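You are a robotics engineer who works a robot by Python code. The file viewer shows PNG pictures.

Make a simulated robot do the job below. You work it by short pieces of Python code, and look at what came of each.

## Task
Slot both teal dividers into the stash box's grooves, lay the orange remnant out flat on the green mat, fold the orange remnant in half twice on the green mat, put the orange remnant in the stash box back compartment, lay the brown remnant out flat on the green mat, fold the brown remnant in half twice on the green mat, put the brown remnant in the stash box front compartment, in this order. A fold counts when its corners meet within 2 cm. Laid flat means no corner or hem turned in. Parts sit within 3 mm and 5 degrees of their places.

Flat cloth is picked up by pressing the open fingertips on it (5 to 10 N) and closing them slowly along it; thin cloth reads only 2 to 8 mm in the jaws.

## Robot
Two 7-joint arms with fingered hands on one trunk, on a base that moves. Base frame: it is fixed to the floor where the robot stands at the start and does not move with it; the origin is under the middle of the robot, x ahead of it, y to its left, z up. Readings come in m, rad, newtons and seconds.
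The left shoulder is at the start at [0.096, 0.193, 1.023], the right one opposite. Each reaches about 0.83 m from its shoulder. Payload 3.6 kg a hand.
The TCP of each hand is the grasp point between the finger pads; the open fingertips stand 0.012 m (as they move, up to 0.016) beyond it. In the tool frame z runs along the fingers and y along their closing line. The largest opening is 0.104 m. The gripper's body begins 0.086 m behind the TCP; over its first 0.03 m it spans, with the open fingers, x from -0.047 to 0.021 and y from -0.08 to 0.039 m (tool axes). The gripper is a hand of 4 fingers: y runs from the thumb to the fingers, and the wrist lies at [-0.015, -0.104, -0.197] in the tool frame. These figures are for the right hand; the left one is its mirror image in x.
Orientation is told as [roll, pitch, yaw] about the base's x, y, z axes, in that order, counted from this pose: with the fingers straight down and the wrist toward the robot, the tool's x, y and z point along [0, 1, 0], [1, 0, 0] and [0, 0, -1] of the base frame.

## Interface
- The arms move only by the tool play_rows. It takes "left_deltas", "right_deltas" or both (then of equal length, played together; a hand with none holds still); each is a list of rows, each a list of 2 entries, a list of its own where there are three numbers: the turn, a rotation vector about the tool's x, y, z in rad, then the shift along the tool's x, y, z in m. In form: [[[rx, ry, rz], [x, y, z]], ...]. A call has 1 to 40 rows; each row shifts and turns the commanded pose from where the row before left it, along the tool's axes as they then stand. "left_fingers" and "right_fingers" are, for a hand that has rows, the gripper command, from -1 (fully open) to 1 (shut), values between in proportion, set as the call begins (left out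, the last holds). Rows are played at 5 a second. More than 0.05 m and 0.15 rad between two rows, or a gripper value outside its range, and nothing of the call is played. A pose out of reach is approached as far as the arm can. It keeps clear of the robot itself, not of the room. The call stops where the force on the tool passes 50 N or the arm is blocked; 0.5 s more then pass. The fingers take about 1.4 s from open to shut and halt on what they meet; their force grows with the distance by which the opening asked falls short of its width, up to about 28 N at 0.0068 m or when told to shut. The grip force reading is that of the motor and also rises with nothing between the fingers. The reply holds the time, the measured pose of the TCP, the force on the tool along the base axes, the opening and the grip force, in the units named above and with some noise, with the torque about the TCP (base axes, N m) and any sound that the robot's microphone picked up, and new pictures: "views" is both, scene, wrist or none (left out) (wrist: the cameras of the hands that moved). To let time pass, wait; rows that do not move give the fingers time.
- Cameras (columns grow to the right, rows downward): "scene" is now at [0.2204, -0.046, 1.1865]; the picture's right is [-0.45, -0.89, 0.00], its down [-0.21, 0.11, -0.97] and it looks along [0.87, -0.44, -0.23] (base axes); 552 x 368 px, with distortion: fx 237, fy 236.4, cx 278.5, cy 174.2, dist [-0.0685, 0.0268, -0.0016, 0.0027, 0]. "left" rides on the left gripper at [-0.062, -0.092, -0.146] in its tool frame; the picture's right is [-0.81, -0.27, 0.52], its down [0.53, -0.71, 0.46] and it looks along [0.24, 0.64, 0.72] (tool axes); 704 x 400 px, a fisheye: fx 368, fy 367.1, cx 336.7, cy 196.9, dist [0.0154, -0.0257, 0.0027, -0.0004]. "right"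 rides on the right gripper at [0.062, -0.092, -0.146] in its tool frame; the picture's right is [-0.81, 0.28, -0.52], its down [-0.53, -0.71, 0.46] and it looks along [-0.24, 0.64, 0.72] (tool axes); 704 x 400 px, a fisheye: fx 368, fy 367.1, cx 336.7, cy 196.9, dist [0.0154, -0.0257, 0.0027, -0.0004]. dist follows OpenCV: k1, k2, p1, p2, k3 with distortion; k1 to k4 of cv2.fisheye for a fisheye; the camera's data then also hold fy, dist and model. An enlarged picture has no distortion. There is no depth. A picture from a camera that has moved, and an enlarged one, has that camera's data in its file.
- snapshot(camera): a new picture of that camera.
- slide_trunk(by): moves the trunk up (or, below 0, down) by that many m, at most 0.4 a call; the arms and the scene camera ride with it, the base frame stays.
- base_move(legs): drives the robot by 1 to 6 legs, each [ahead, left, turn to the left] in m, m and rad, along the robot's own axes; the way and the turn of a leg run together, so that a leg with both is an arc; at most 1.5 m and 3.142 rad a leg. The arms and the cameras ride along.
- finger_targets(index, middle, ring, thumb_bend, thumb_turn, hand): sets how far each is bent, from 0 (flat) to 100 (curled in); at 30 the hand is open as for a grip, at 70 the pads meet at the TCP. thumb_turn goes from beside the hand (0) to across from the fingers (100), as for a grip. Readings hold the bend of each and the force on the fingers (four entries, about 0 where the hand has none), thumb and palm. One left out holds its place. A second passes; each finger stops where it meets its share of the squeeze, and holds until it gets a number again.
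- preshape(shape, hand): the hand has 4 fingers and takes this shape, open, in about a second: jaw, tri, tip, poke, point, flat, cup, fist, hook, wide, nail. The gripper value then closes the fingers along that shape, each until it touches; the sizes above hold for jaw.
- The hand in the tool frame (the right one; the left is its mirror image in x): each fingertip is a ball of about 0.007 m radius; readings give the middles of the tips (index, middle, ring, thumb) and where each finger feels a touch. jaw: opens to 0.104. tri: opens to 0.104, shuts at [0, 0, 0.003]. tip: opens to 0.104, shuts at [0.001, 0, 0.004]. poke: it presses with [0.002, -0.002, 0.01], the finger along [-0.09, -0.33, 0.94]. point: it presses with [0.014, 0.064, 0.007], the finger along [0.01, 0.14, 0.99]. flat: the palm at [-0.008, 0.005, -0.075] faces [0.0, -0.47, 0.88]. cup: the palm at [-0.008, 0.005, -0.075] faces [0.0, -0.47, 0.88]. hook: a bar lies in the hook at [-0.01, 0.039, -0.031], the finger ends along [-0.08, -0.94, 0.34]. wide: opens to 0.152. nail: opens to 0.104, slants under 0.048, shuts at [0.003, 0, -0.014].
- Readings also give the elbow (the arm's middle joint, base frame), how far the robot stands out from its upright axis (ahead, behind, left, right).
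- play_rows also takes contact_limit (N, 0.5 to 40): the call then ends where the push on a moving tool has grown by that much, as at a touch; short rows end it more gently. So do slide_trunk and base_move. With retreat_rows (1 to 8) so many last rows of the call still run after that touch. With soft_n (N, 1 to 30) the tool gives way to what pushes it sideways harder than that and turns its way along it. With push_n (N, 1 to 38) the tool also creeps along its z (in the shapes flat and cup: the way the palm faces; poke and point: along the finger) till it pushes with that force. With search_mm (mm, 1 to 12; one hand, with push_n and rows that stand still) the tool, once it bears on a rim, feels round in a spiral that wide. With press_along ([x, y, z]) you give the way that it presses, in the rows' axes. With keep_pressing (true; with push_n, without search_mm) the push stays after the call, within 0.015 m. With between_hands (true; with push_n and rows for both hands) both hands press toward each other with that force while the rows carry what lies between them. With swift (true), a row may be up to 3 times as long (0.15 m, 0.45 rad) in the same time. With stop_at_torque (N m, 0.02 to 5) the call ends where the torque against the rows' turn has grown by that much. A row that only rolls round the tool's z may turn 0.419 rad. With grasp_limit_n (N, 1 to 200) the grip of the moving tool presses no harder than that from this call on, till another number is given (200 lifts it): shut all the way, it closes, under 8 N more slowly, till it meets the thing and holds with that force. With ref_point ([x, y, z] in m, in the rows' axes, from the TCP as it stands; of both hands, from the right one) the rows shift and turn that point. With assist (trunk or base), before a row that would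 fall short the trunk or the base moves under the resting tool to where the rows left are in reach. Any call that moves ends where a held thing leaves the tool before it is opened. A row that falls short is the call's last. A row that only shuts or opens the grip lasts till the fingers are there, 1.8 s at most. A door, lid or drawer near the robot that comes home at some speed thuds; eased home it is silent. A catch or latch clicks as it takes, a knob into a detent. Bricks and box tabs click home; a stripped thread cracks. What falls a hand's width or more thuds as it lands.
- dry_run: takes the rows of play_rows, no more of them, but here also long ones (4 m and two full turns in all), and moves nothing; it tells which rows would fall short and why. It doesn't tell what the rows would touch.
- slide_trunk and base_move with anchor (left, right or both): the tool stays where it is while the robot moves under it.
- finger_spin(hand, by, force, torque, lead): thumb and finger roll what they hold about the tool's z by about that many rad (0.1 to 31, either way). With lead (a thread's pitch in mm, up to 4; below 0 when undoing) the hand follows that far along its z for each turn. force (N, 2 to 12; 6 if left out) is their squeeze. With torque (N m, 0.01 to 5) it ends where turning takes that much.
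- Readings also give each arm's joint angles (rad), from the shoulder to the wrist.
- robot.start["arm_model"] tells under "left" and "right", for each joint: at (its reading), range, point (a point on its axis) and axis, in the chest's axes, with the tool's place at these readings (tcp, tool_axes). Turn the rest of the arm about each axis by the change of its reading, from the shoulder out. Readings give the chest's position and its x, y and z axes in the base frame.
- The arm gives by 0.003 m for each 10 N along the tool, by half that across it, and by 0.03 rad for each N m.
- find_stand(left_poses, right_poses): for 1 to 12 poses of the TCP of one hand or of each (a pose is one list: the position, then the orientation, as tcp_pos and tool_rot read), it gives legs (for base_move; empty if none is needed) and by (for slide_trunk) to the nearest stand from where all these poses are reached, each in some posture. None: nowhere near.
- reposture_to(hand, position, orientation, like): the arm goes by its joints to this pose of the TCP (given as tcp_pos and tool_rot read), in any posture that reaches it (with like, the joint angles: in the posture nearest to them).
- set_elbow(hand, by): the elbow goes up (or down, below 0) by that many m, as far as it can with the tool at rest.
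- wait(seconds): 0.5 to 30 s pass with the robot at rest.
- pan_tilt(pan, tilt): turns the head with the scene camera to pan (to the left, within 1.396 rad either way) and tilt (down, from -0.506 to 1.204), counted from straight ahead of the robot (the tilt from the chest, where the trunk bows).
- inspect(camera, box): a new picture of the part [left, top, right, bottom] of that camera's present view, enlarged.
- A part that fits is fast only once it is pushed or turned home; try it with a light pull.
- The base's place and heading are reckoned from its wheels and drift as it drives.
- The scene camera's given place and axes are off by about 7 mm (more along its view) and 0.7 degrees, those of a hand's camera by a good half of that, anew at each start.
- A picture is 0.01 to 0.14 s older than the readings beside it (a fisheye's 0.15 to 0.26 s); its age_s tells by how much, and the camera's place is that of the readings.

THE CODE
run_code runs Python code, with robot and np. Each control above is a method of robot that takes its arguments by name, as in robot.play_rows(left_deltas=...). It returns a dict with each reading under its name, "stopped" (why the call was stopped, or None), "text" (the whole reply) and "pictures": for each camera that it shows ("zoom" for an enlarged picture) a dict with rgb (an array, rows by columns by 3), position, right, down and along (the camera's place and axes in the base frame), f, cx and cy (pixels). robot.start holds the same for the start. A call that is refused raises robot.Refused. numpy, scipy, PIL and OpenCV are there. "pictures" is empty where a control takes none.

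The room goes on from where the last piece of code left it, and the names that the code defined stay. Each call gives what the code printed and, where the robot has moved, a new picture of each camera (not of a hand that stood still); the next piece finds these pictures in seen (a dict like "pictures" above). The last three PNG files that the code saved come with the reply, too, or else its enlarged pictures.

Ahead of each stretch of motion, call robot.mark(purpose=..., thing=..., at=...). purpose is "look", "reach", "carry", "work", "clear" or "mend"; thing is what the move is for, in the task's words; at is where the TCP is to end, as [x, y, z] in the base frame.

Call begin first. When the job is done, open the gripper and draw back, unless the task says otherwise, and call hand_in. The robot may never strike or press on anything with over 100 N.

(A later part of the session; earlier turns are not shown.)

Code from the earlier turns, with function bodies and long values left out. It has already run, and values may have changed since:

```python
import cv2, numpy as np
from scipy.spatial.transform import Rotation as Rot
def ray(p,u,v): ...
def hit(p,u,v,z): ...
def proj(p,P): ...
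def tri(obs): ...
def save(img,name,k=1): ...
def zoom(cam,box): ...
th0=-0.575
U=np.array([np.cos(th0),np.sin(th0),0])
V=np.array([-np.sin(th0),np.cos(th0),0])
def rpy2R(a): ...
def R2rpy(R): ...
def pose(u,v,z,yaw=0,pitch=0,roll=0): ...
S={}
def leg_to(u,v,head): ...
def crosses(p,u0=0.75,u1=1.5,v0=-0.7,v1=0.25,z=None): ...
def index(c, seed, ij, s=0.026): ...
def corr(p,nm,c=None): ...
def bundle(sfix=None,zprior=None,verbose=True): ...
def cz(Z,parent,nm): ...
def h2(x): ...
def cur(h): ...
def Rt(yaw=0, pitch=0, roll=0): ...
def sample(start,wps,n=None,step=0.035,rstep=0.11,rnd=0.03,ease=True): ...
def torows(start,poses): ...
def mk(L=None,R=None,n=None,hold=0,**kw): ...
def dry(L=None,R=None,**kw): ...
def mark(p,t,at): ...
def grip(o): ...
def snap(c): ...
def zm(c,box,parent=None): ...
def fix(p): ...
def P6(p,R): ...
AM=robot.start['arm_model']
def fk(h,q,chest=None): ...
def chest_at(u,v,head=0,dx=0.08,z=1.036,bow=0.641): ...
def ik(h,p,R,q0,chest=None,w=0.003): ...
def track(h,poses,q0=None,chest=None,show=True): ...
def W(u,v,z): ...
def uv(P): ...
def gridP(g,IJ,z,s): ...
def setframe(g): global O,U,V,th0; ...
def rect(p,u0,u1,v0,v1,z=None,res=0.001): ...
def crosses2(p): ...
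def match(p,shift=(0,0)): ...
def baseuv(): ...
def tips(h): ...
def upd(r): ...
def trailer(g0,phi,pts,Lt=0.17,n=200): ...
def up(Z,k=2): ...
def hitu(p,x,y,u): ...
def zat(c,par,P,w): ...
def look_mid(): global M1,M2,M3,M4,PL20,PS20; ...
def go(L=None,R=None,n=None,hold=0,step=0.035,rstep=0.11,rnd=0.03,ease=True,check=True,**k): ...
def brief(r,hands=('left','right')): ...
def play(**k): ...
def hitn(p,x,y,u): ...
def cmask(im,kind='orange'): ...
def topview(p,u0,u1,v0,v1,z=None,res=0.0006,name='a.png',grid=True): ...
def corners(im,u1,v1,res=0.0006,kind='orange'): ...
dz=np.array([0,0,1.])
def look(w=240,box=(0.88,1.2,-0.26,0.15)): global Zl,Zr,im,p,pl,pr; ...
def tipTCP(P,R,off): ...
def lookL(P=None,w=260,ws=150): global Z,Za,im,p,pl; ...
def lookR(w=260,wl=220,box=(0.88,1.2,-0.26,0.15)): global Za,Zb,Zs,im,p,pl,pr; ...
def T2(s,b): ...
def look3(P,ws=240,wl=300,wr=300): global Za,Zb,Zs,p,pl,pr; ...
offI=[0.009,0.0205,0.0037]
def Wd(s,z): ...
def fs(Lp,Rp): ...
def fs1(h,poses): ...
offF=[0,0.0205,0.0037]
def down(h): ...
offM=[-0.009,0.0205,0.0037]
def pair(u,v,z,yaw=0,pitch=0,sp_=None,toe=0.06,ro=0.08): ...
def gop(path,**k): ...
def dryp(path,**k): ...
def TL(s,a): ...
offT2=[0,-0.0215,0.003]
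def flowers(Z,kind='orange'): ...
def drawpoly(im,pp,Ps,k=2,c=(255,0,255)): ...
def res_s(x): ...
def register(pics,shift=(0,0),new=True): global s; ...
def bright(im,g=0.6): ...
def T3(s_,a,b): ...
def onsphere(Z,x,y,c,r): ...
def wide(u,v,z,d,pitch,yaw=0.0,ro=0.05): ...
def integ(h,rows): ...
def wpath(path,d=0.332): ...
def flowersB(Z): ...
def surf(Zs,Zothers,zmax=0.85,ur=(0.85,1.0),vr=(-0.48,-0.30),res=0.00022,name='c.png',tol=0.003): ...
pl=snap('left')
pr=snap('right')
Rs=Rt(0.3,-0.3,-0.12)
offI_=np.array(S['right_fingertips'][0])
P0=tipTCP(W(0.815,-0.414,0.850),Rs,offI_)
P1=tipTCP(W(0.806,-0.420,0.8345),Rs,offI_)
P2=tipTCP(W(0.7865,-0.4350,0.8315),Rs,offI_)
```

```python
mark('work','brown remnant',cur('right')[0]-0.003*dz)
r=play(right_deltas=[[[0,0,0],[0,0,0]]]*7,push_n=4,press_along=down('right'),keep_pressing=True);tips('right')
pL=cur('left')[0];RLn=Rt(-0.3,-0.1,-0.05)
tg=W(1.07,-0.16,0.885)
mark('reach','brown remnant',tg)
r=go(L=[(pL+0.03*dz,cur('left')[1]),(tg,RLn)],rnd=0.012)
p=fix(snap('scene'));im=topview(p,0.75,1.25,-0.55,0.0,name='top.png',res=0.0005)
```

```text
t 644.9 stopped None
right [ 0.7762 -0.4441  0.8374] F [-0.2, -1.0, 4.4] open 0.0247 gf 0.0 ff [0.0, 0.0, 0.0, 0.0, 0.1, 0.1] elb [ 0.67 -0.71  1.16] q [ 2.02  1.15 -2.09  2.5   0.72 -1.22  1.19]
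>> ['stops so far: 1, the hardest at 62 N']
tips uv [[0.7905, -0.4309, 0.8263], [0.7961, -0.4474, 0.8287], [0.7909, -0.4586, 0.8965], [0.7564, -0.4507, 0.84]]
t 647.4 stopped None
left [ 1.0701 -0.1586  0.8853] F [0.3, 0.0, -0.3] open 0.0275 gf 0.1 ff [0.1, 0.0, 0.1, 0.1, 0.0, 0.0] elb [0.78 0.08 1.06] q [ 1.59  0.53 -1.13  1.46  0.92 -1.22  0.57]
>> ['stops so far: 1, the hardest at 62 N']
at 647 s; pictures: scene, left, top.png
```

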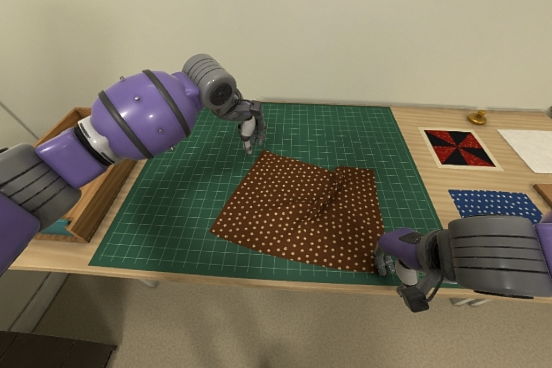

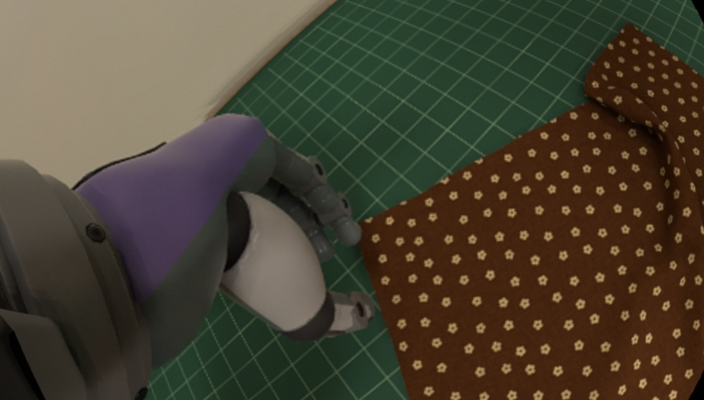

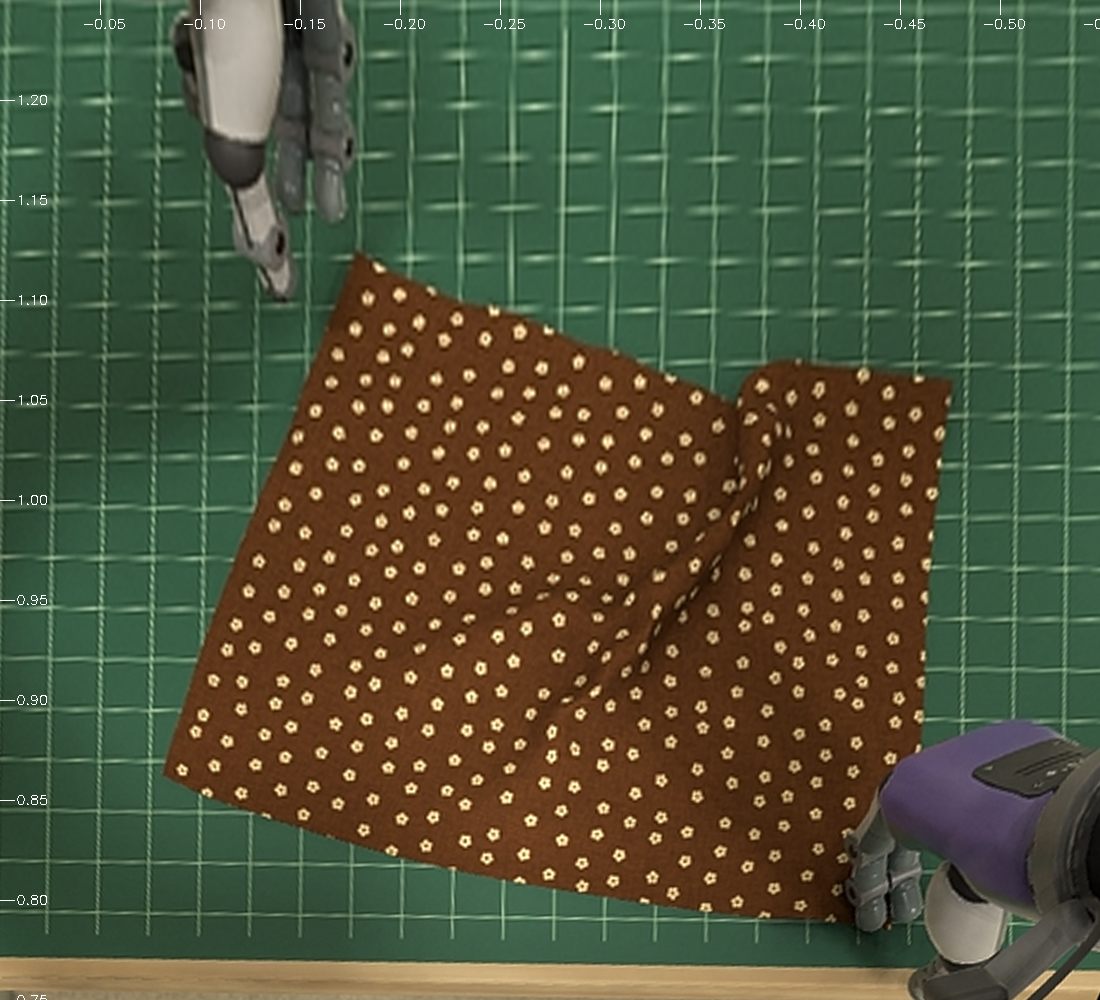

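```python
def chest_at(u,v,hd,dzt=0):
    x,y,h=S['robot x, y, heading'];cp=np.array(S['chest position']);cR=np.array(S['chest axes']).T
    Rz=Rot.from_euler('z',th0+hd-h).as_matrix();b=W(u,v,0)
    return Rz@(cp-np.array([x,y,0]))+np.array([b[0],b[1],dzt]),Rz@cR
qL0=np.array(S['left_joint angles']);qR0=np.array([1.7,0.6,-1.5,1.7,0.8,-1.1,0.7])
print(np.round(AM['left']['range'],2).tolist(),np.round(AM['right']['range'],2).tolist())
def marg(h,P,R,ch):
    q,e,el=ik(h,P,R,qL0 if h=='left' else qR0,ch);rg=np.array(AM[h]['range'])
    m=np.minimum(q-rg[:,0],rg[:,1]-q);return '%s e%.3f m%.2f(j%d)'%(h[0],e,m.min(),m.argmin()+1)
for bs in ((0.52,-0.25,0.0),(0.56,-0.25,0.0),(0.54,-0.35,0.2)):
    ch=chest_at(*bs);print('base',bs)
    for yaw in (0.785,0.95,1.1):
        c=np.array([1.04,-0.25]);d=np.array([np.cos(yaw),np.sin(yaw)])
        out=[]
        for s_,z,pt in ((0,0.835,0),(-0.1,1.03,0),(0.14,0.846,-0.35)):
            a,b=pair(*(c+s_*d),z,yaw,pt,0.23)
            out+=[marg('left',*a,ch),marg('right',*b,ch),'|']
        print(yaw,*out)
```

```text
[[-1.15, 2.97], [-0.4, 2.57], [-2.57, 2.57], [0.03, 2.51], [-2.86, 2.86], [-2.01, 2.01], [-3.0, 3.0]] [[-1.15, 2.97], [-0.4, 2.57], [-2.57, 2.57], [0.03, 2.51], [-2.86, 2.86], [-2.01, 2.01], [-3.0, 3.0]]
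base (0.52, -0.25, 0.0)
0.785 l e0.000 m0.00(j6) r e0.000 m0.99(j2) | l e0.000 m0.00(j6) r e0.000 m0.73(j4) | l e0.000 m0.36(j6) r e0.043 m0.16(j4) |
0.95 l e0.000 m0.00(j6) r e0.000 m0.87(j2) | l e0.000 m0.00(j6) r e0.000 m0.68(j6) | l e0.000 m0.26(j6) r e0.049 m0.16(j4) |
1.1 l e0.000 m0.00(j6) r e0.000 m0.75(j2) | l e0.000 m0.00(j6) r e0.000 m0.58(j6) | l e0.000 m0.15(j6) r e0.053 m0.16(j2) |
base (0.56, -0.25, 0.0)
0.785 l e0.000 m0.00(j6) r e0.000 m0.97(j4) | l e0.000 m0.00(j6) r e0.000 m0.56(j4) | l e0.000 m0.33(j6) r e0.017 m0.17(j4) |
0.95 l e0.000 m0.00(j6) r e0.000 m1.00(j2) | l e0.000 m0.00(j7) r e0.000 m0.73(j6) | l e0.000 m0.22(j6) r e0.023 m0.17(j4) |
1.1 l e0.000 m0.00(j6) r e0.000 m0.89(j2) | l e0.000 m0.00(j7) r e0.000 m0.62(j6) | l e0.000 m0.11(j6) r e0.028 m0.14(j2) |
base (0.54, -0.35, 0.2)
0.785 l e0.000 m0.10(j6) r e0.000 m0.93(j4) | l e0.000 m0.00(j6) r e0.000 m0.47(j4) | l e0.000 m0.46(j6) r e0.025 m0.17(j4) |
0.95 l e0.000 m0.00(j6) r e0.000 m1.05(j2) | l e0.000 m0.00(j6) r e0.000 m0.65(j4) | l e0.000 m0.37(j6) r e0.034 m0.17(j4) |
1.1 l e0.000 m0.00(j6) r e0.000 m0.95(j2) | l e0.000 m0.00(j6) r e0.000 m0.72(j6) | l e0.000 m0.28(j6) r e0.041 m0.17(j4) |
at 647 s; pictures: none, as the robot has not moved
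```

```python
def row(u,v,z,lean=0,d=0.23,far='left',ro=0.0):
    # lean>0: both finger sets lean toward +V
    s=1 if far=='left' else -1
    return (W(u+s*d/2,v,z),Rt(-np.pi/2,-lean,ro)),(W(u-s*d/2,v,z),Rt(np.pi/2,lean,ro))
qLr=np.array([1.6,0.7,-1.3,1.5,1.2,-0.9,0.8]);qRr=np.array([1.8,0.9,-1.7,2.0,1.0,-1.0,1.0])
def marg2(h,P,R,ch,q0):
    q,e,el=ik(h,P,R,q0,ch);rg=np.array(AM[h]['range'])
    m=np.minimum(q-rg[:,0],rg[:,1]-q);return '%s e%.3f m%.2f(j%d)'%(h[0],e,m.min(),m.argmin()+1)
for bs in ((0.50,-0.25,0.0),(0.53,-0.25,0.0),(0.56,-0.25,0.0),(0.59,-0.25,0.0)):
    ch=chest_at(*bs);print('base',bs)
    for name,path in (('toL',((-0.275,0.835,0),(-0.36,1.03,0),(-0.10,0.846,-0.35))),('toR',((-0.275,0.835,0),(-0.15,1.03,0),(-0.40,0.846,0.35)))):
        out=[]
        for v,z,ln in path:
            a,b=row(1.035,v,z,ln)
            out+=[marg2('left',*a,ch,qLr),marg2('right',*b,ch,qRr),'|']
        print(name,*out)
```

```text
base (0.5, -0.25, 0.0)
toL l e0.016 m0.18(j4) r e0.000 m0.62(j4) | l e0.020 m0.16(j2) r e0.000 m0.50(j4) | l e0.023 m0.17(j4) r e0.000 m0.40(j2) |
toR l e0.016 m0.18(j4) r e0.000 m0.62(j4) | l e0.001 m0.38(j6) r e0.000 m0.69(j4) | l e0.056 m0.01(j2) r e0.000 m0.76(j4) |
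base (0.53, -0.25, 0.0)
toL l e0.001 m0.41(j2) r e0.000 m0.50(j4) | l e0.002 m0.19(j2) r e0.000 m0.38(j4) | l e0.004 m0.22(j4) r e0.000 m0.42(j2) |
toR l e0.001 m0.41(j2) r e0.000 m0.50(j4) | l e0.000 m0.41(j6) r e0.000 m0.57(j4) | l e0.038 m0.00(j2) r e0.000 m0.64(j4) |
base (0.56, -0.25, 0.0)
toL l e0.000 m0.57(j2) r e0.000 m0.39(j4) | l e0.000 m0.38(j2) r e0.000 m0.26(j4) | l e0.000 m0.55(j6) r e0.000 m0.42(j2) |
toR l e0.000 m0.57(j2) r e0.000 m0.39(j4) | l e0.000 m0.45(j6) r e0.000 m0.47(j4) | l e0.021 m0.00(j2) r e0.000 m0.53(j4) |
base (0.59, -0.25, 0.0)
toL l e0.000 m0.68(j2) r e0.000 m0.29(j4) | l e0.000 m0.48(j2) r e0.000 m0.15(j4) | l e0.000 m0.61(j6) r e0.000 m0.42(j2) |
toR l e0.000 m0.68(j2) r e0.000 m0.29(j4) | l e0.000 m0.48(j6) r e0.000 m0.36(j4) | l e0.004 m0.00(j2) r e0.000 m0.43(j4) |
at 647 s; pictures: none, as the robot has not moved
```

```python
RLs=Rt(-0.3,0.22,-0.05);RRs=Rt(0.15,0.22,0.05)
oTL=np.array(S['left_fingertips'][3]);oTR=np.array(S['right_fingertips'][3]);print(oTL,oTR)
PL=tipTCP(W(1.096,-0.192,0.836),RLs,oTL);PR=tipTCP(W(1.041,-0.449,0.836),RRs,oTR)
mark('reach','brown remnant',PL)
r=go(L=[(PL+0.02*dz,RLs),(PL,RLs)],rnd=0.01,hold=3);tips('left')
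pR,Rn=cur('right')
mark('reach','brown remnant',PR)
r=go(R=[(pR+0.03*dz+0.003*U,Rn),(PR+0.03*dz,RRs),(PR,RRs)],rnd=0.012);tips('right')
look3(W(1.04,-0.40,0.825),ws=240,wl=300,wr=300)
p=fix(snap('scene'));im=topview(p,0.75,1.25,-0.55,0.0,name='top.png',res=0.0005)
```

```text
[ 0.     -0.0201  0.003 ] [-0.0001 -0.0207  0.0036]
t 649.2 stopped None
left [ 1.1147 -0.1987  0.8437] F [0.6, -0.6, -0.4] open 0.0275 gf 0.0 ff [0.0, 0.0, 0.1, 0.1, 0.0, 0.0] elb [0.77 0.07 1.02] q [ 1.46  0.47 -1.15  1.41  0.56 -0.85  0.71]
>> ['stops so far: 1, the hardest at 62 N']
tips uv [[1.1318, -0.2134, 0.8447], [1.1368, -0.1966, 0.8438], [1.1058, -0.1663, 0.8959], [1.0965, -0.1931, 0.8365]]
Traceback (most recent call last):
  File "code277", line 8, in <module>
    r=go(R=[(pR+0.03*dz+0.003*U,Rn),(PR+0.03*dz,RRs),(PR,RRs)],rnd=0.012);tips('right')
  File "code70", line 6, in go
    if 'every row is in reach' not in t: raise RuntimeError(t)
                                         ^^^^^^^^^^^^^^^^^^^^^
RuntimeError: right hand would fall short: row 1 (row 1: joint 4 at its end (1 is at the shoulder); short by 0.011 m and 0.0 rad; another posture of the arm reaches the last pose; with assist the robot looks for a place from which the rows are in reach)
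right fingertips at the last pose, as now bent (base frame): [[0.676, -0.947, 0.842], [0.668, -0.962, 0.841], [0.624, -0.965, 0.892], [0.635, -0.939, 0.832]]
at 649 s; pictures: scene, left
```

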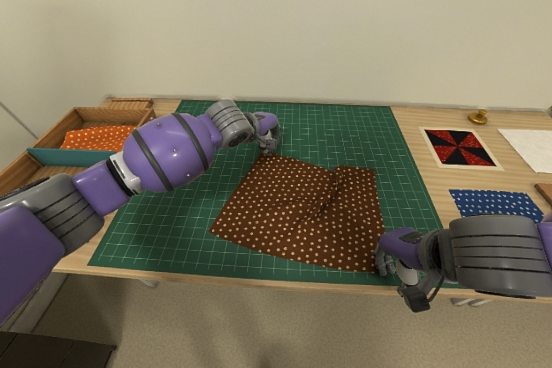

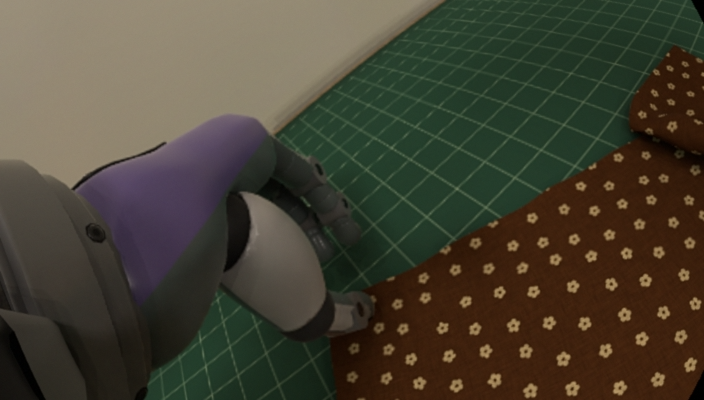

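```python
pR,Rn=cur('right');R1=Rt(0.3,-0.40,-0.02)
tip=pR+Rn@offI_
w1=(tipTCP(tip+0.018*dz,R1,offI_),R1);w2=(w1[0]+0.03*U+0.012*dz-0.01*V,R1)
a=mk(R=[w1,w2,(PR+0.03*dz,RRs),(PR,RRs)],rnd=0.008);print(robot.dry_run(**a)['text'][:200])
mark('reach','brown remnant',PR)
r=go(R=[w1,w2,(PR+0.03*dz,RRs),(PR,RRs)],rnd=0.008);tips('right')
look3(W(1.04,-0.40,0.825),ws=240,wl=300,wr=300)
p=fix(snap('scene'));im=topview(p,0.75,1.25,-0.55,0.0,name='top.png',res=0.0005)
```

```text
every row is in reach
right fingertips at the last pose, as now bent (base frame): [[0.676, -0.947, 0.842], [0.668, -0.962, 0.841], [0.624, -0.965, 0.892], [0.635, -0.939, 0.832]]
t 652.3 stopped None
right [ 1.0594 -0.449   0.8382] F [0.1, 1.1, 0.1] open 0.025 gf 0.0 ff [0.1, 0.0, 0.1, 0.1, 0.0, 0.0] elb [ 0.73 -0.67  1.12] q [ 1.84  0.93 -1.82  1.71  0.49 -0.62  1.3 ]
>> ['stops so far: 1, the hardest at 62 N']
tips uv [[1.0794, -0.4367, 0.8398], [1.0808, -0.4544, 0.8379], [1.0444, -0.48, 0.8905], [1.0402, -0.4517, 0.8303]]
at 652 s; pictures: scene, right, a.png, b.png, top.png
```

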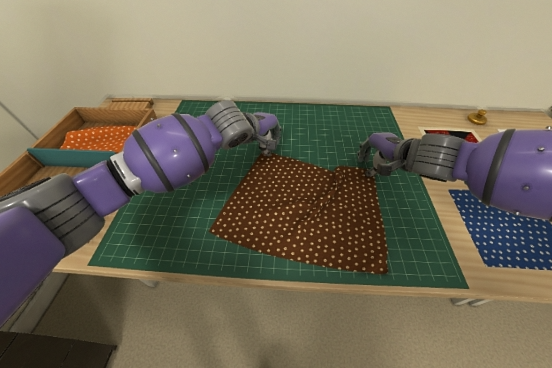

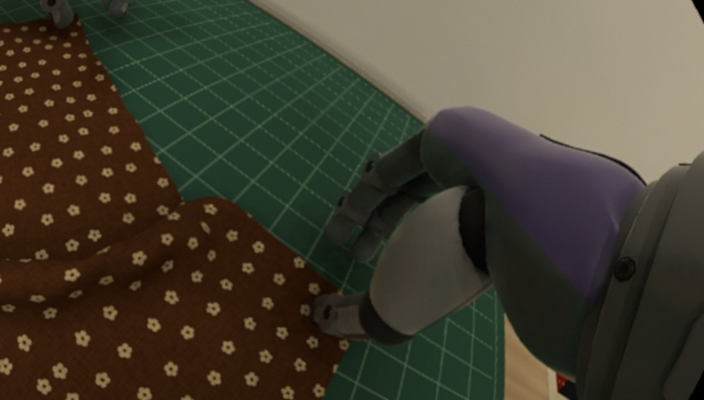

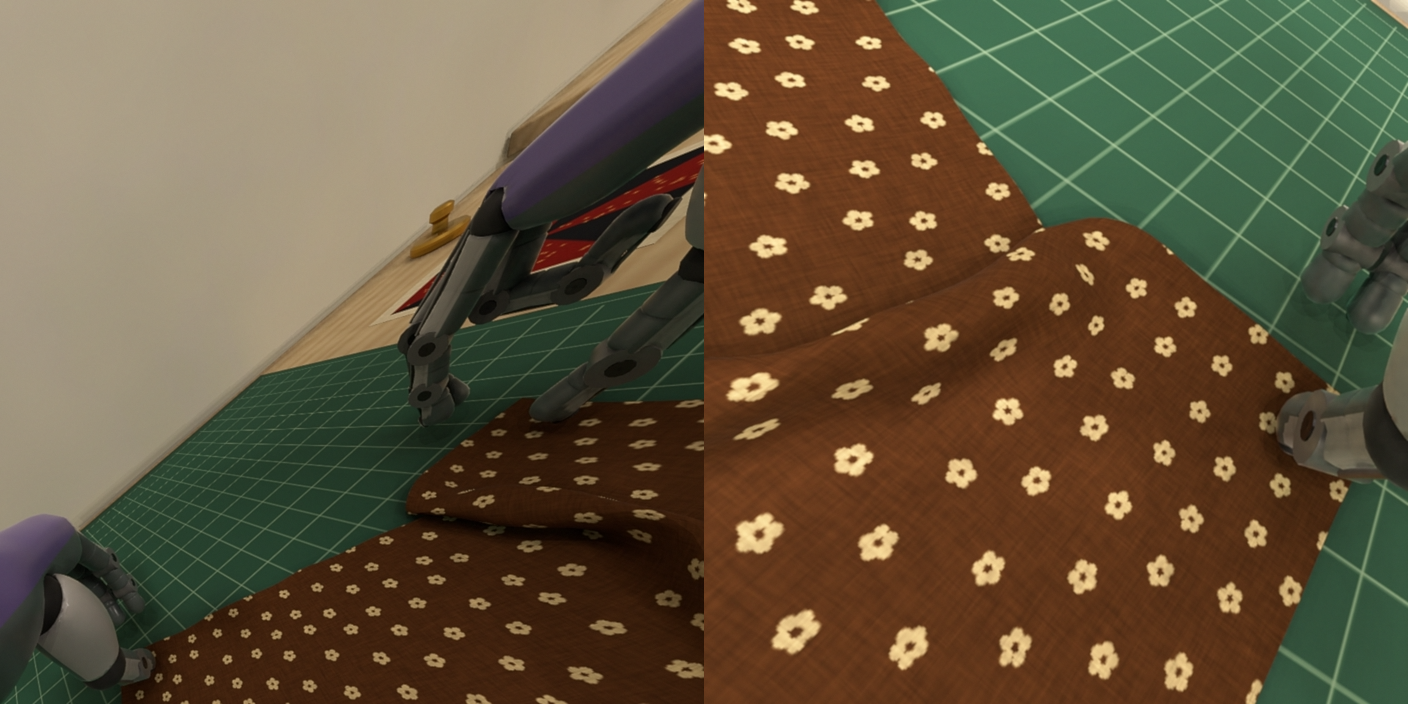

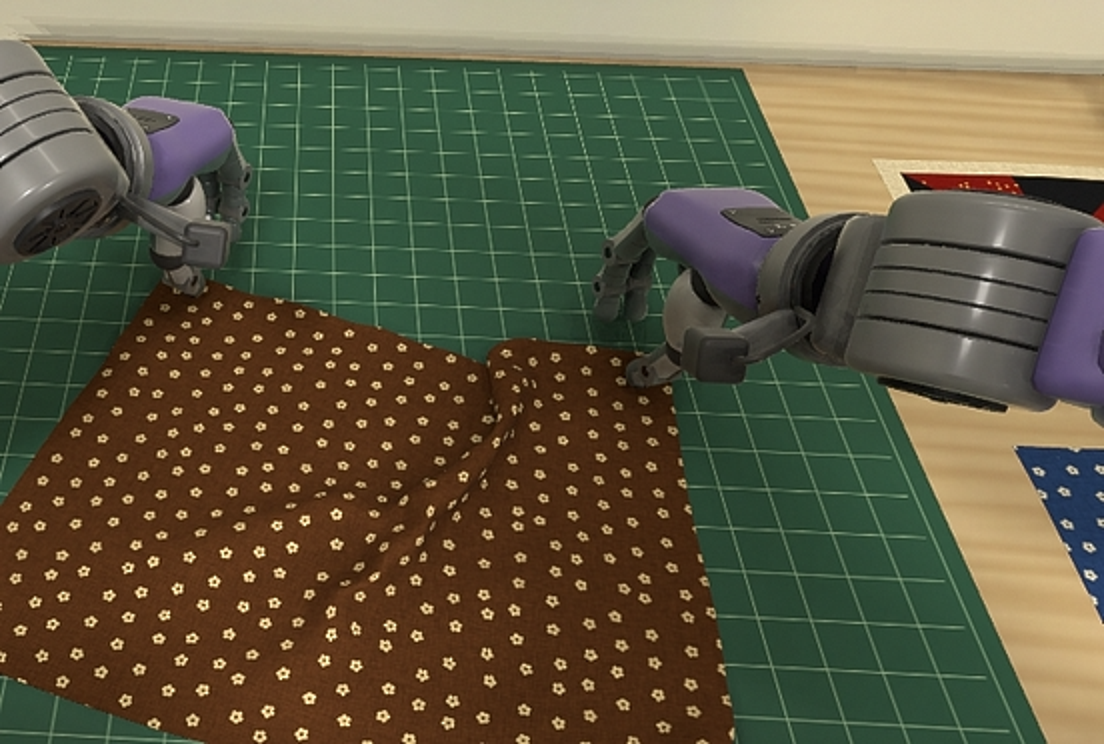

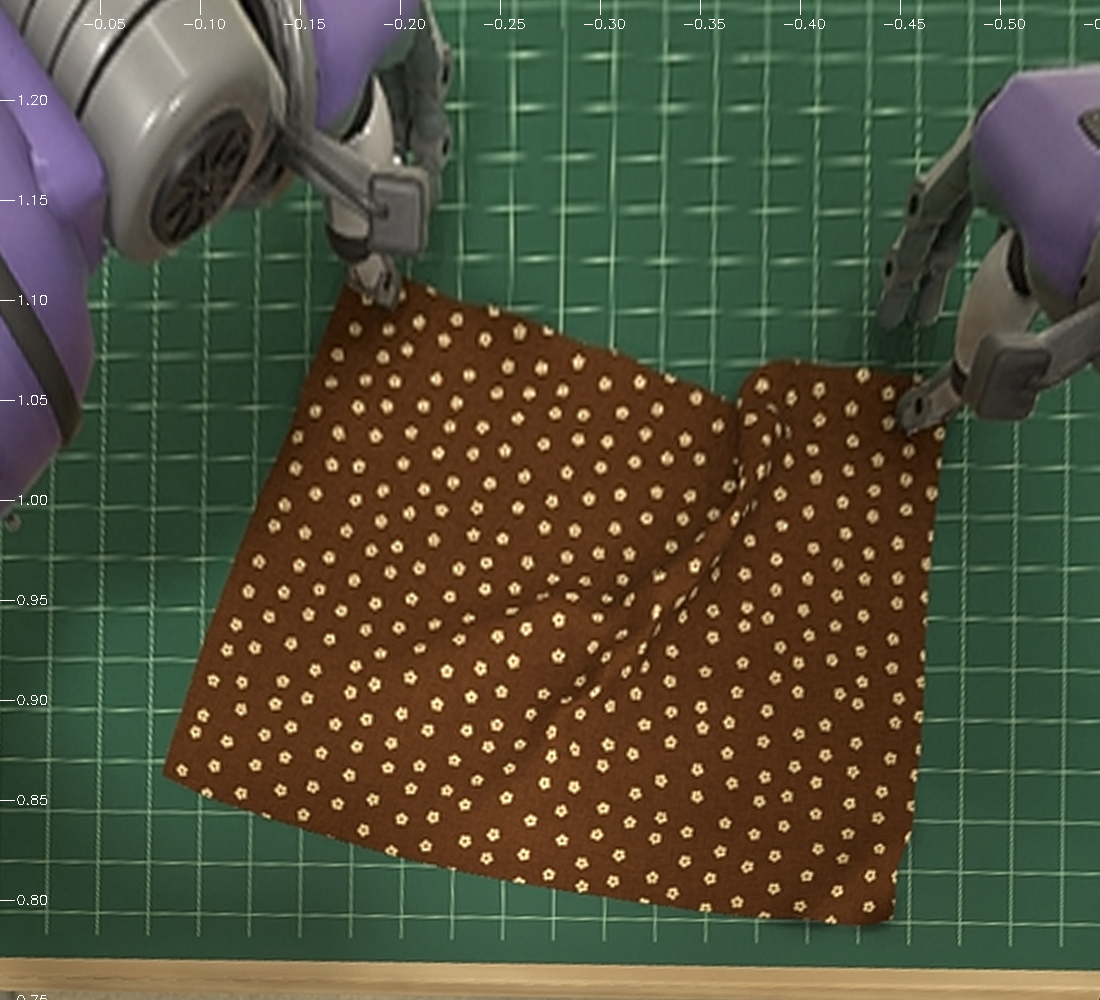

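```python
pa=[0,float(-np.sin(0.22)),float(np.cos(0.22))];print(down('left'),down('right'))
mark('work','brown remnant',W(1.17,-0.12,0.835))
r=go(L=[(cur('left')[0]-0.007*dz,cur('left')[1])],n=3,contact_limit=3)
Z0=[[[0,0,0],[0,0,0]]]
r=play(left_deltas=Z0*5,right_deltas=Z0*5,push_n=4,press_along=pa);tips('left');tips('right')
def tz(h): pp,RR_=cur(h);return (pp+RR_@np.array(S[h+'_fingertips'][3]))[2]
zl,zr=tz('left'),tz('right')
RL2=Rt(-0.1,0.22,-0.05)
L=[(tipTCP(W(1.102,-0.126,zl),RL2,oTL),RL2),(tipTCP(W(1.148,-0.116,zl),RL2,oTL),RL2)]
R=[(tipTCP(W(1.075,-0.452,zr),RRs,oTR),RRs),(tipTCP(W(1.148,-0.446,zr),RRs,oTR),RRs)]
# same timing for both hands: two legs
a1=mk(L=L[:1],R=R[:1],n=9)
print(robot.dry_run(**mk(L=L,R=R))['text'][:120])
r=play(**a1,push_n=4,press_along=pa);tips('left');tips('right')
p=fix(snap('scene'));im=topview(p,0.75,1.25,-0.55,0.0,name='top.png',res=0.0005)
```

```text
[0.04787349286279652, -0.21139305012028914, 0.9762279995175087] [-0.05666971297691829, -0.21041554345184618, 0.9759681566039836]
t 653.2 stopped None
left [ 1.1139 -0.1971  0.8368] F [0.1, -0.6, 0.3] open 0.0275 gf 0.0 ff [0.0, 0.0, 0.0, 0.1, 0.0, 0.0] elb [0.77 0.06 1.02] q [ 1.45  0.47 -1.16  1.4   0.55 -0.83  0.71]
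>> ['stops so far: 1, the hardest at 62 N']
t 654.7 stopped None
left [ 1.1133 -0.1983  0.8375] F [-0.3, -0.4, 4.7] open 0.026 gf 0.1 ff [0.0, 0.0, 0.0, 0.1, 0.5, 0.0] elb [0.77 0.06 1.02] q [ 1.44  0.46 -1.15  1.4   0.55 -0.83  0.71]
right [ 1.0587 -0.4474  0.8368] F [0.0, 1.7, 4.0] open 0.0263 gf 0.1 ff [0.0, 0.1, 0.1, 0.0, 0.0, 0.0] elb [ 0.72 -0.67  1.12] q [ 1.84  0.92 -1.82  1.71  0.48 -0.61  1.3 ]
>> ['stops so far: 1, the hardest at 62 N']
tips uv [[1.1304, -0.213, 0.8385], [1.1354, -0.1962, 0.8376], [1.1044, -0.1659, 0.8897], [1.0951, -0.1927, 0.8303]]
touch [None, None, None, [1.093, -0.1953, 0.8202]]
tips uv [[1.0786, -0.4351, 0.8384], [1.08, -0.4528, 0.8365], [1.0435, -0.4783, 0.8892], [1.0388, -0.4497, 0.83]]
every row is in reach
left fingertips at the last pose, as now bent (base frame): [[0.931, -0.745, 0.836], [0.941, -0.73
t 656.9 stopped None
left [ 1.1209 -0.1294  0.8361] F [0.1, -1.1, 5.0] open 0.0268 gf 0.1 ff [0.0, 0.0, 0.0, 0.0, 0.6, 0.0] elb [0.75 0.09 1.01] q [ 1.38  0.55 -1.07  1.45  0.43 -0.91  0.86]
right [ 1.0947 -0.4488  0.8366] F [-0.4, -0.8, 2.0] open 0.0278 gf 0.0 ff [0.0, 0.0, 0.0, 0.1, 0.1, 0.0] elb [ 0.74 -0.65  1.12] q [ 1.85  0.84 -1.83  1.55  0.57 -0.55  1.23]
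>> ['stops so far: 1, the hardest at 62 N']
tips uv [[1.1407, -0.1403, 0.8374], [1.1421, -0.1228, 0.8365], [1.1049, -0.0994, 0.888], [1.1021, -0.1277, 0.8287]]
touch [None, None, None, [1.0986, -0.1301, 0.8188]]
tips uv [[1.1147, -0.4364, 0.8383], [1.1161, -0.4542, 0.8365], [1.0792, -0.4792, 0.8891], [1.075, -0.4522, 0.8302]]
at 657 s; pictures: scene, right, left, top.png
```

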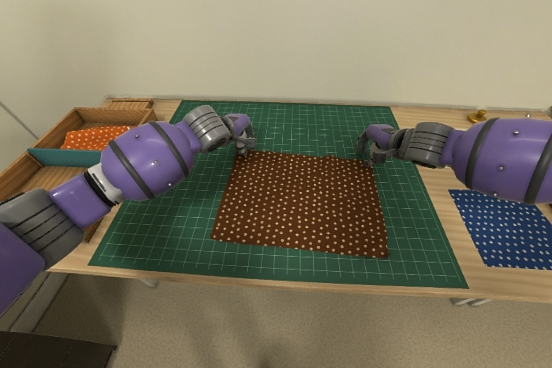

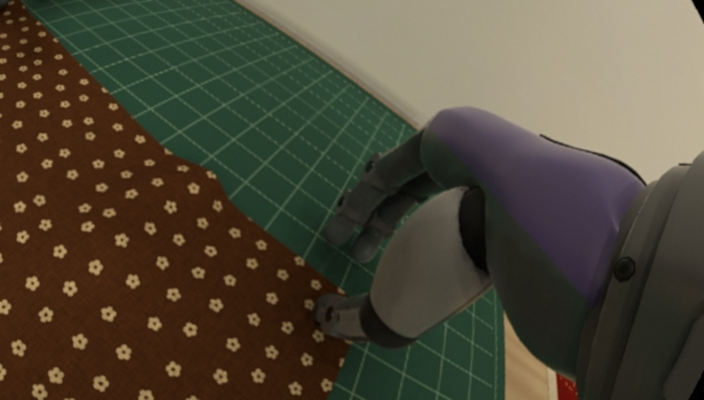

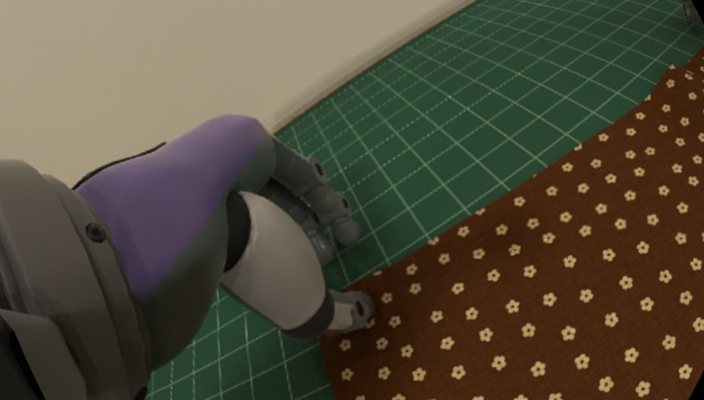

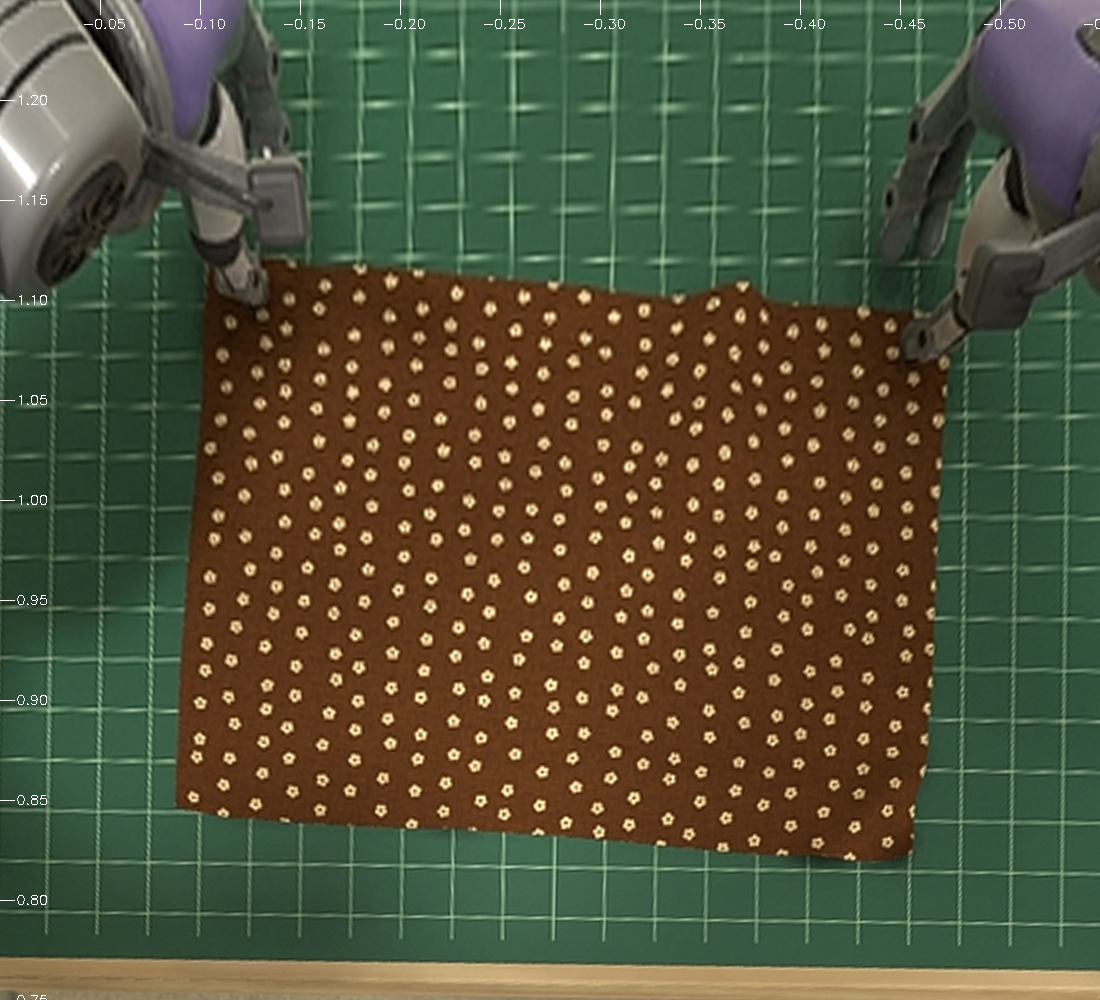

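```python
zl,zr=tz('left'),tz('right')
L=[(tipTCP(W(1.148,-0.114,zl),RL2,oTL),RL2)]
R=[(tipTCP(W(1.148,-0.447,zr),RRs,oTR),RRs)]
r=go(L=L,R=R,n=8,hold=2,push_n=4,press_along=pa);tips('left');tips('right')
look3(W(1.15,-0.33,0.825),ws=240,wl=300,wr=300)
Zc=zat('scene',p,W(0.91,-0.44,0.82),60);save(Zc['rgb'],'b.png',2)
p=fix(snap('scene'));im=topview(p,0.80,1.25,-0.55,0.0,name='top.png',res=0.0005)
```

```text
t 659.2 stopped None
left [ 1.1658 -0.1147  0.8373] F [-0.6, 1.3, 4.3] open 0.0251 gf 0.0 ff [0.1, 0.1, 0.1, 0.0, 0.3, 0.0] elb [0.77 0.06 1.03] q [ 1.47  0.47 -1.07  1.18  0.55 -0.8   0.7 ]
right [ 1.1675 -0.4433  0.8368] F [-0.5, 0.5, 3.8] open 0.0265 gf 0.0 ff [0.0, 0.1, 0.0, 0.0, 0.1, 0.0] elb [ 0.79 -0.59  1.13] q [ 1.92  0.61 -1.93  1.13  0.96 -0.37  0.93]
>> ['stops so far: 1, the hardest at 62 N']
tips uv [[1.1855, -0.1256, 0.8384], [1.187, -0.108, 0.8375], [1.1502, -0.0848, 0.8895], [1.1465, -0.1133, 0.8301]]
touch [None, None, None, [1.1442, -0.1174, 0.8192]]
tips uv [[1.1874, -0.4308, 0.8384], [1.1889, -0.4485, 0.8367], [1.1524, -0.4739, 0.8893], [1.1475, -0.4463, 0.8292]]
at 659 s; pictures: scene, right, left, a.png, b.png, top.png
```

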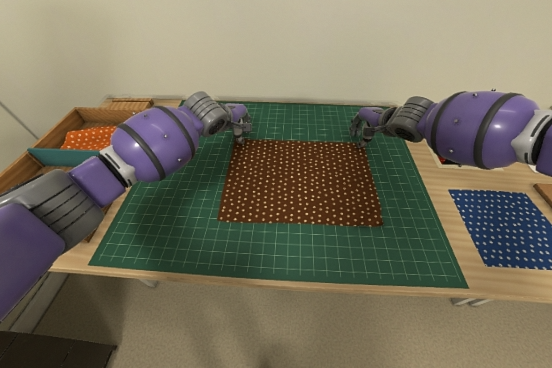

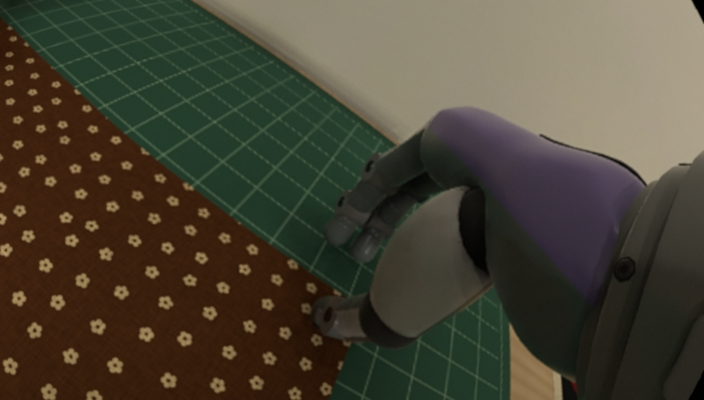

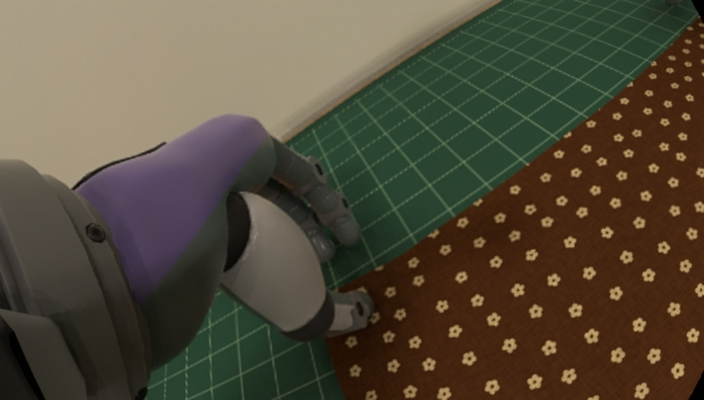

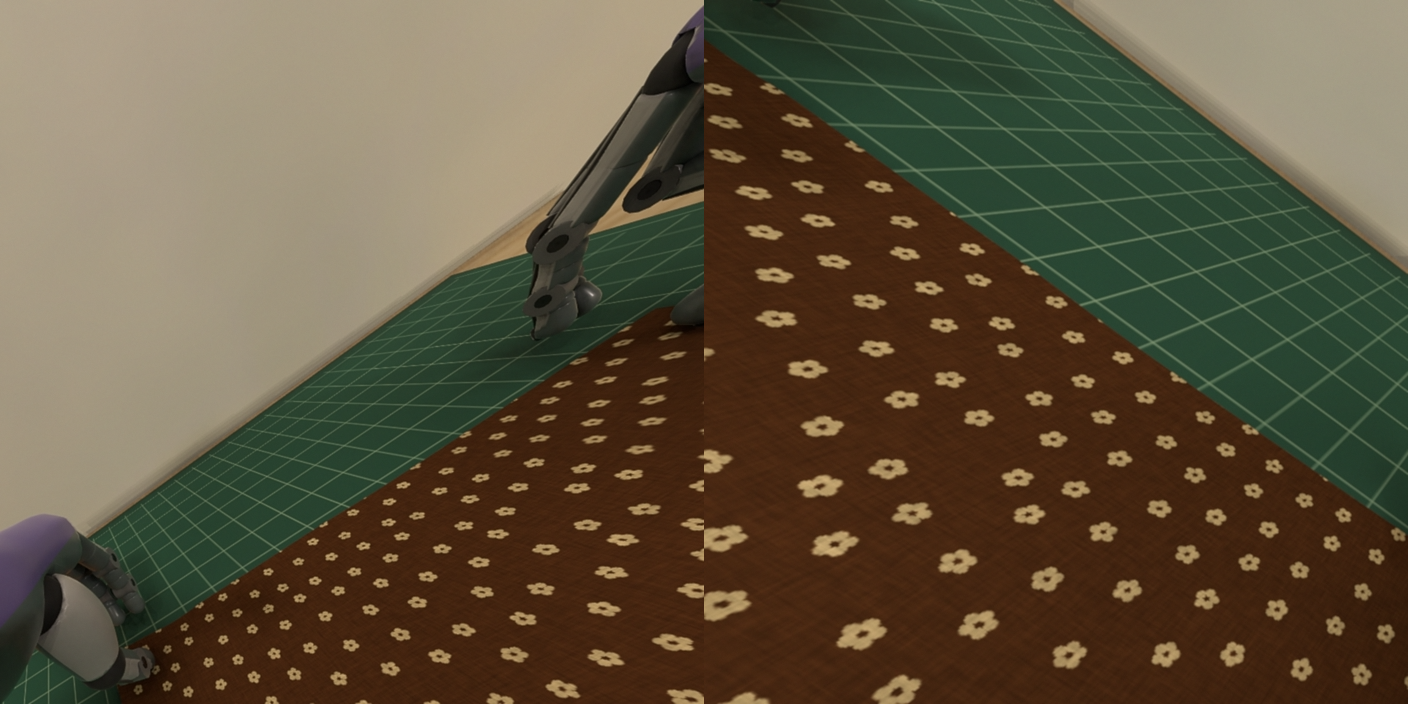

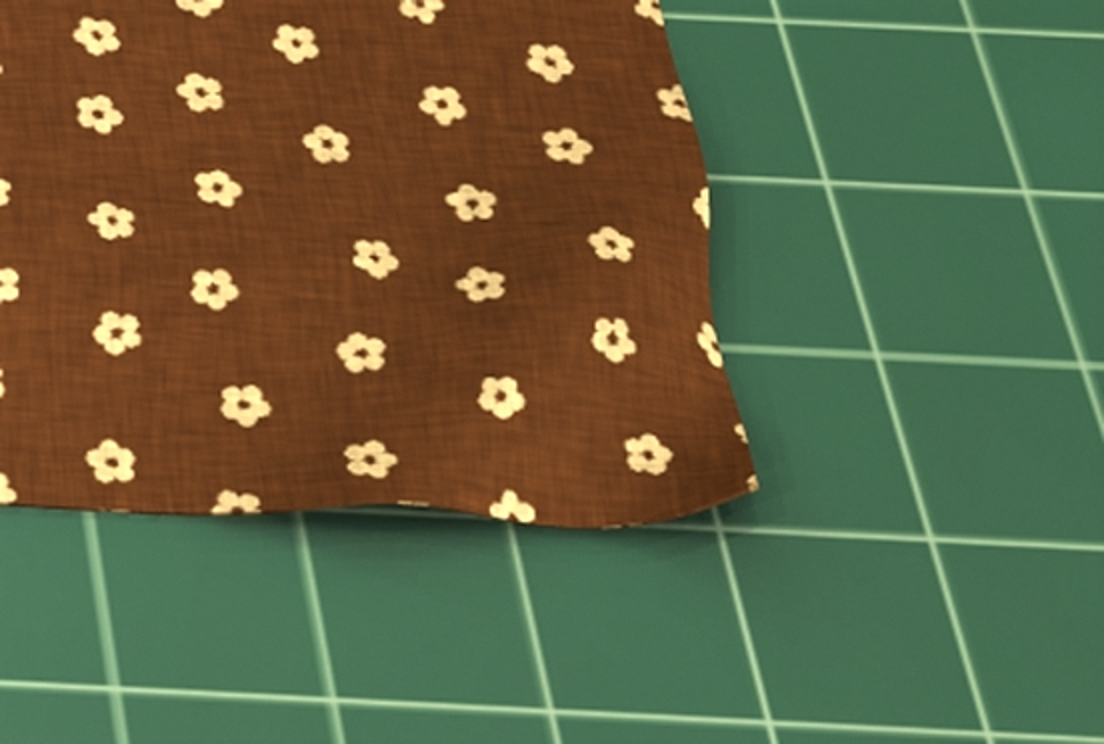

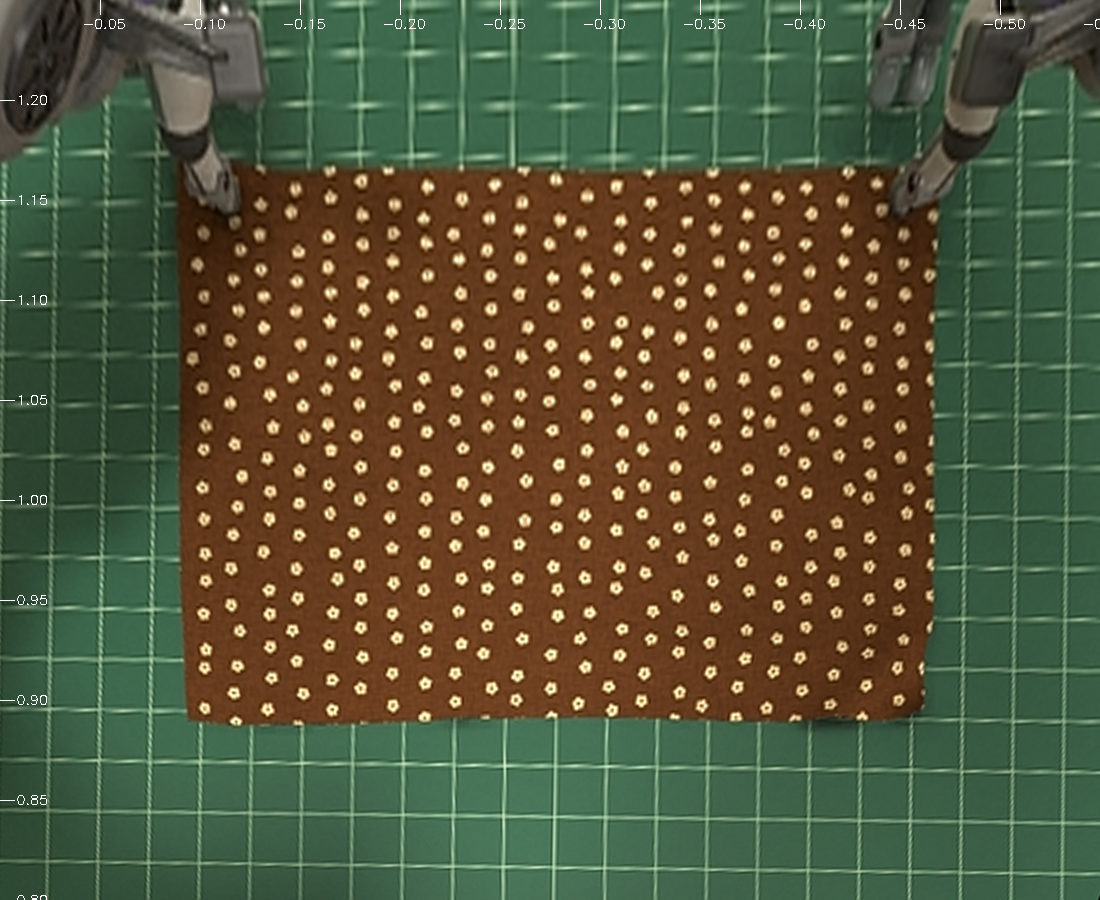

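```python
imF=im.copy();cF=corners(im,1.25,0.0,0.0005,kind='brown');print(cF)
Rc=Rt(0.785,-0.01,0);Pc=W(0.9055,-0.4475,0.840)
pL,RLc=cur('left');pR,RRc=cur('right')
hovL=(W(1.045,-0.235,0.89),Rt(-np.pi/2,0,0))
mark('reach','brown remnant',Pc)
r=go(L=[(pL+0.03*dz,RLc),hovL],R=[(pR+0.03*dz,RRc),(Pc+0.022*dz,Rc),(Pc,Rc)],rnd=0.012,right_fingers=grip(0.011),left_fingers=grip(0.042));tips('right')
look3(W(0.905,-0.45,0.825),ws=70,wl=150,wr=160)
```

```text
{'FL': array([ 1.169, -0.09 ]), 'FR': array([ 1.15  , -0.4675]), 'NL': array([ 0.8915, -0.0945]), 'NR': array([ 0.8955, -0.459 ])}
t 663.3 stopped None
left [ 1.047  -0.2359  0.8866] F [-0.6, 0.6, 0.6] open 0.0425 gf 0.1 ff [0.0, 0.0, 0.0, 0.0, 0.0, 0.1] elb [0.81 0.02 1.08] q [ 1.68  0.31 -1.12  1.03  1.63 -1.28 -1.  ]
right [ 0.9052 -0.4482  0.8375] F [0.0, -0.1, -0.9] open 0.0104 gf 0.0 ff [0.0, 0.0, 0.1, 0.0, 0.0, 0.1] elb [ 0.67 -0.71  1.17] q [ 2.13  1.17 -2.16  2.04  1.19 -0.47  0.25]
>> ['stops so far: 1, the hardest at 62 N']
tips uv [[0.9071, -0.4336, 0.8336], [0.9198, -0.4452, 0.8332], [0.9181, -0.4703, 0.8929], [0.8951, -0.4591, 0.8349]]
at 663 s; pictures: scene, right, left, a.png, b.png
```

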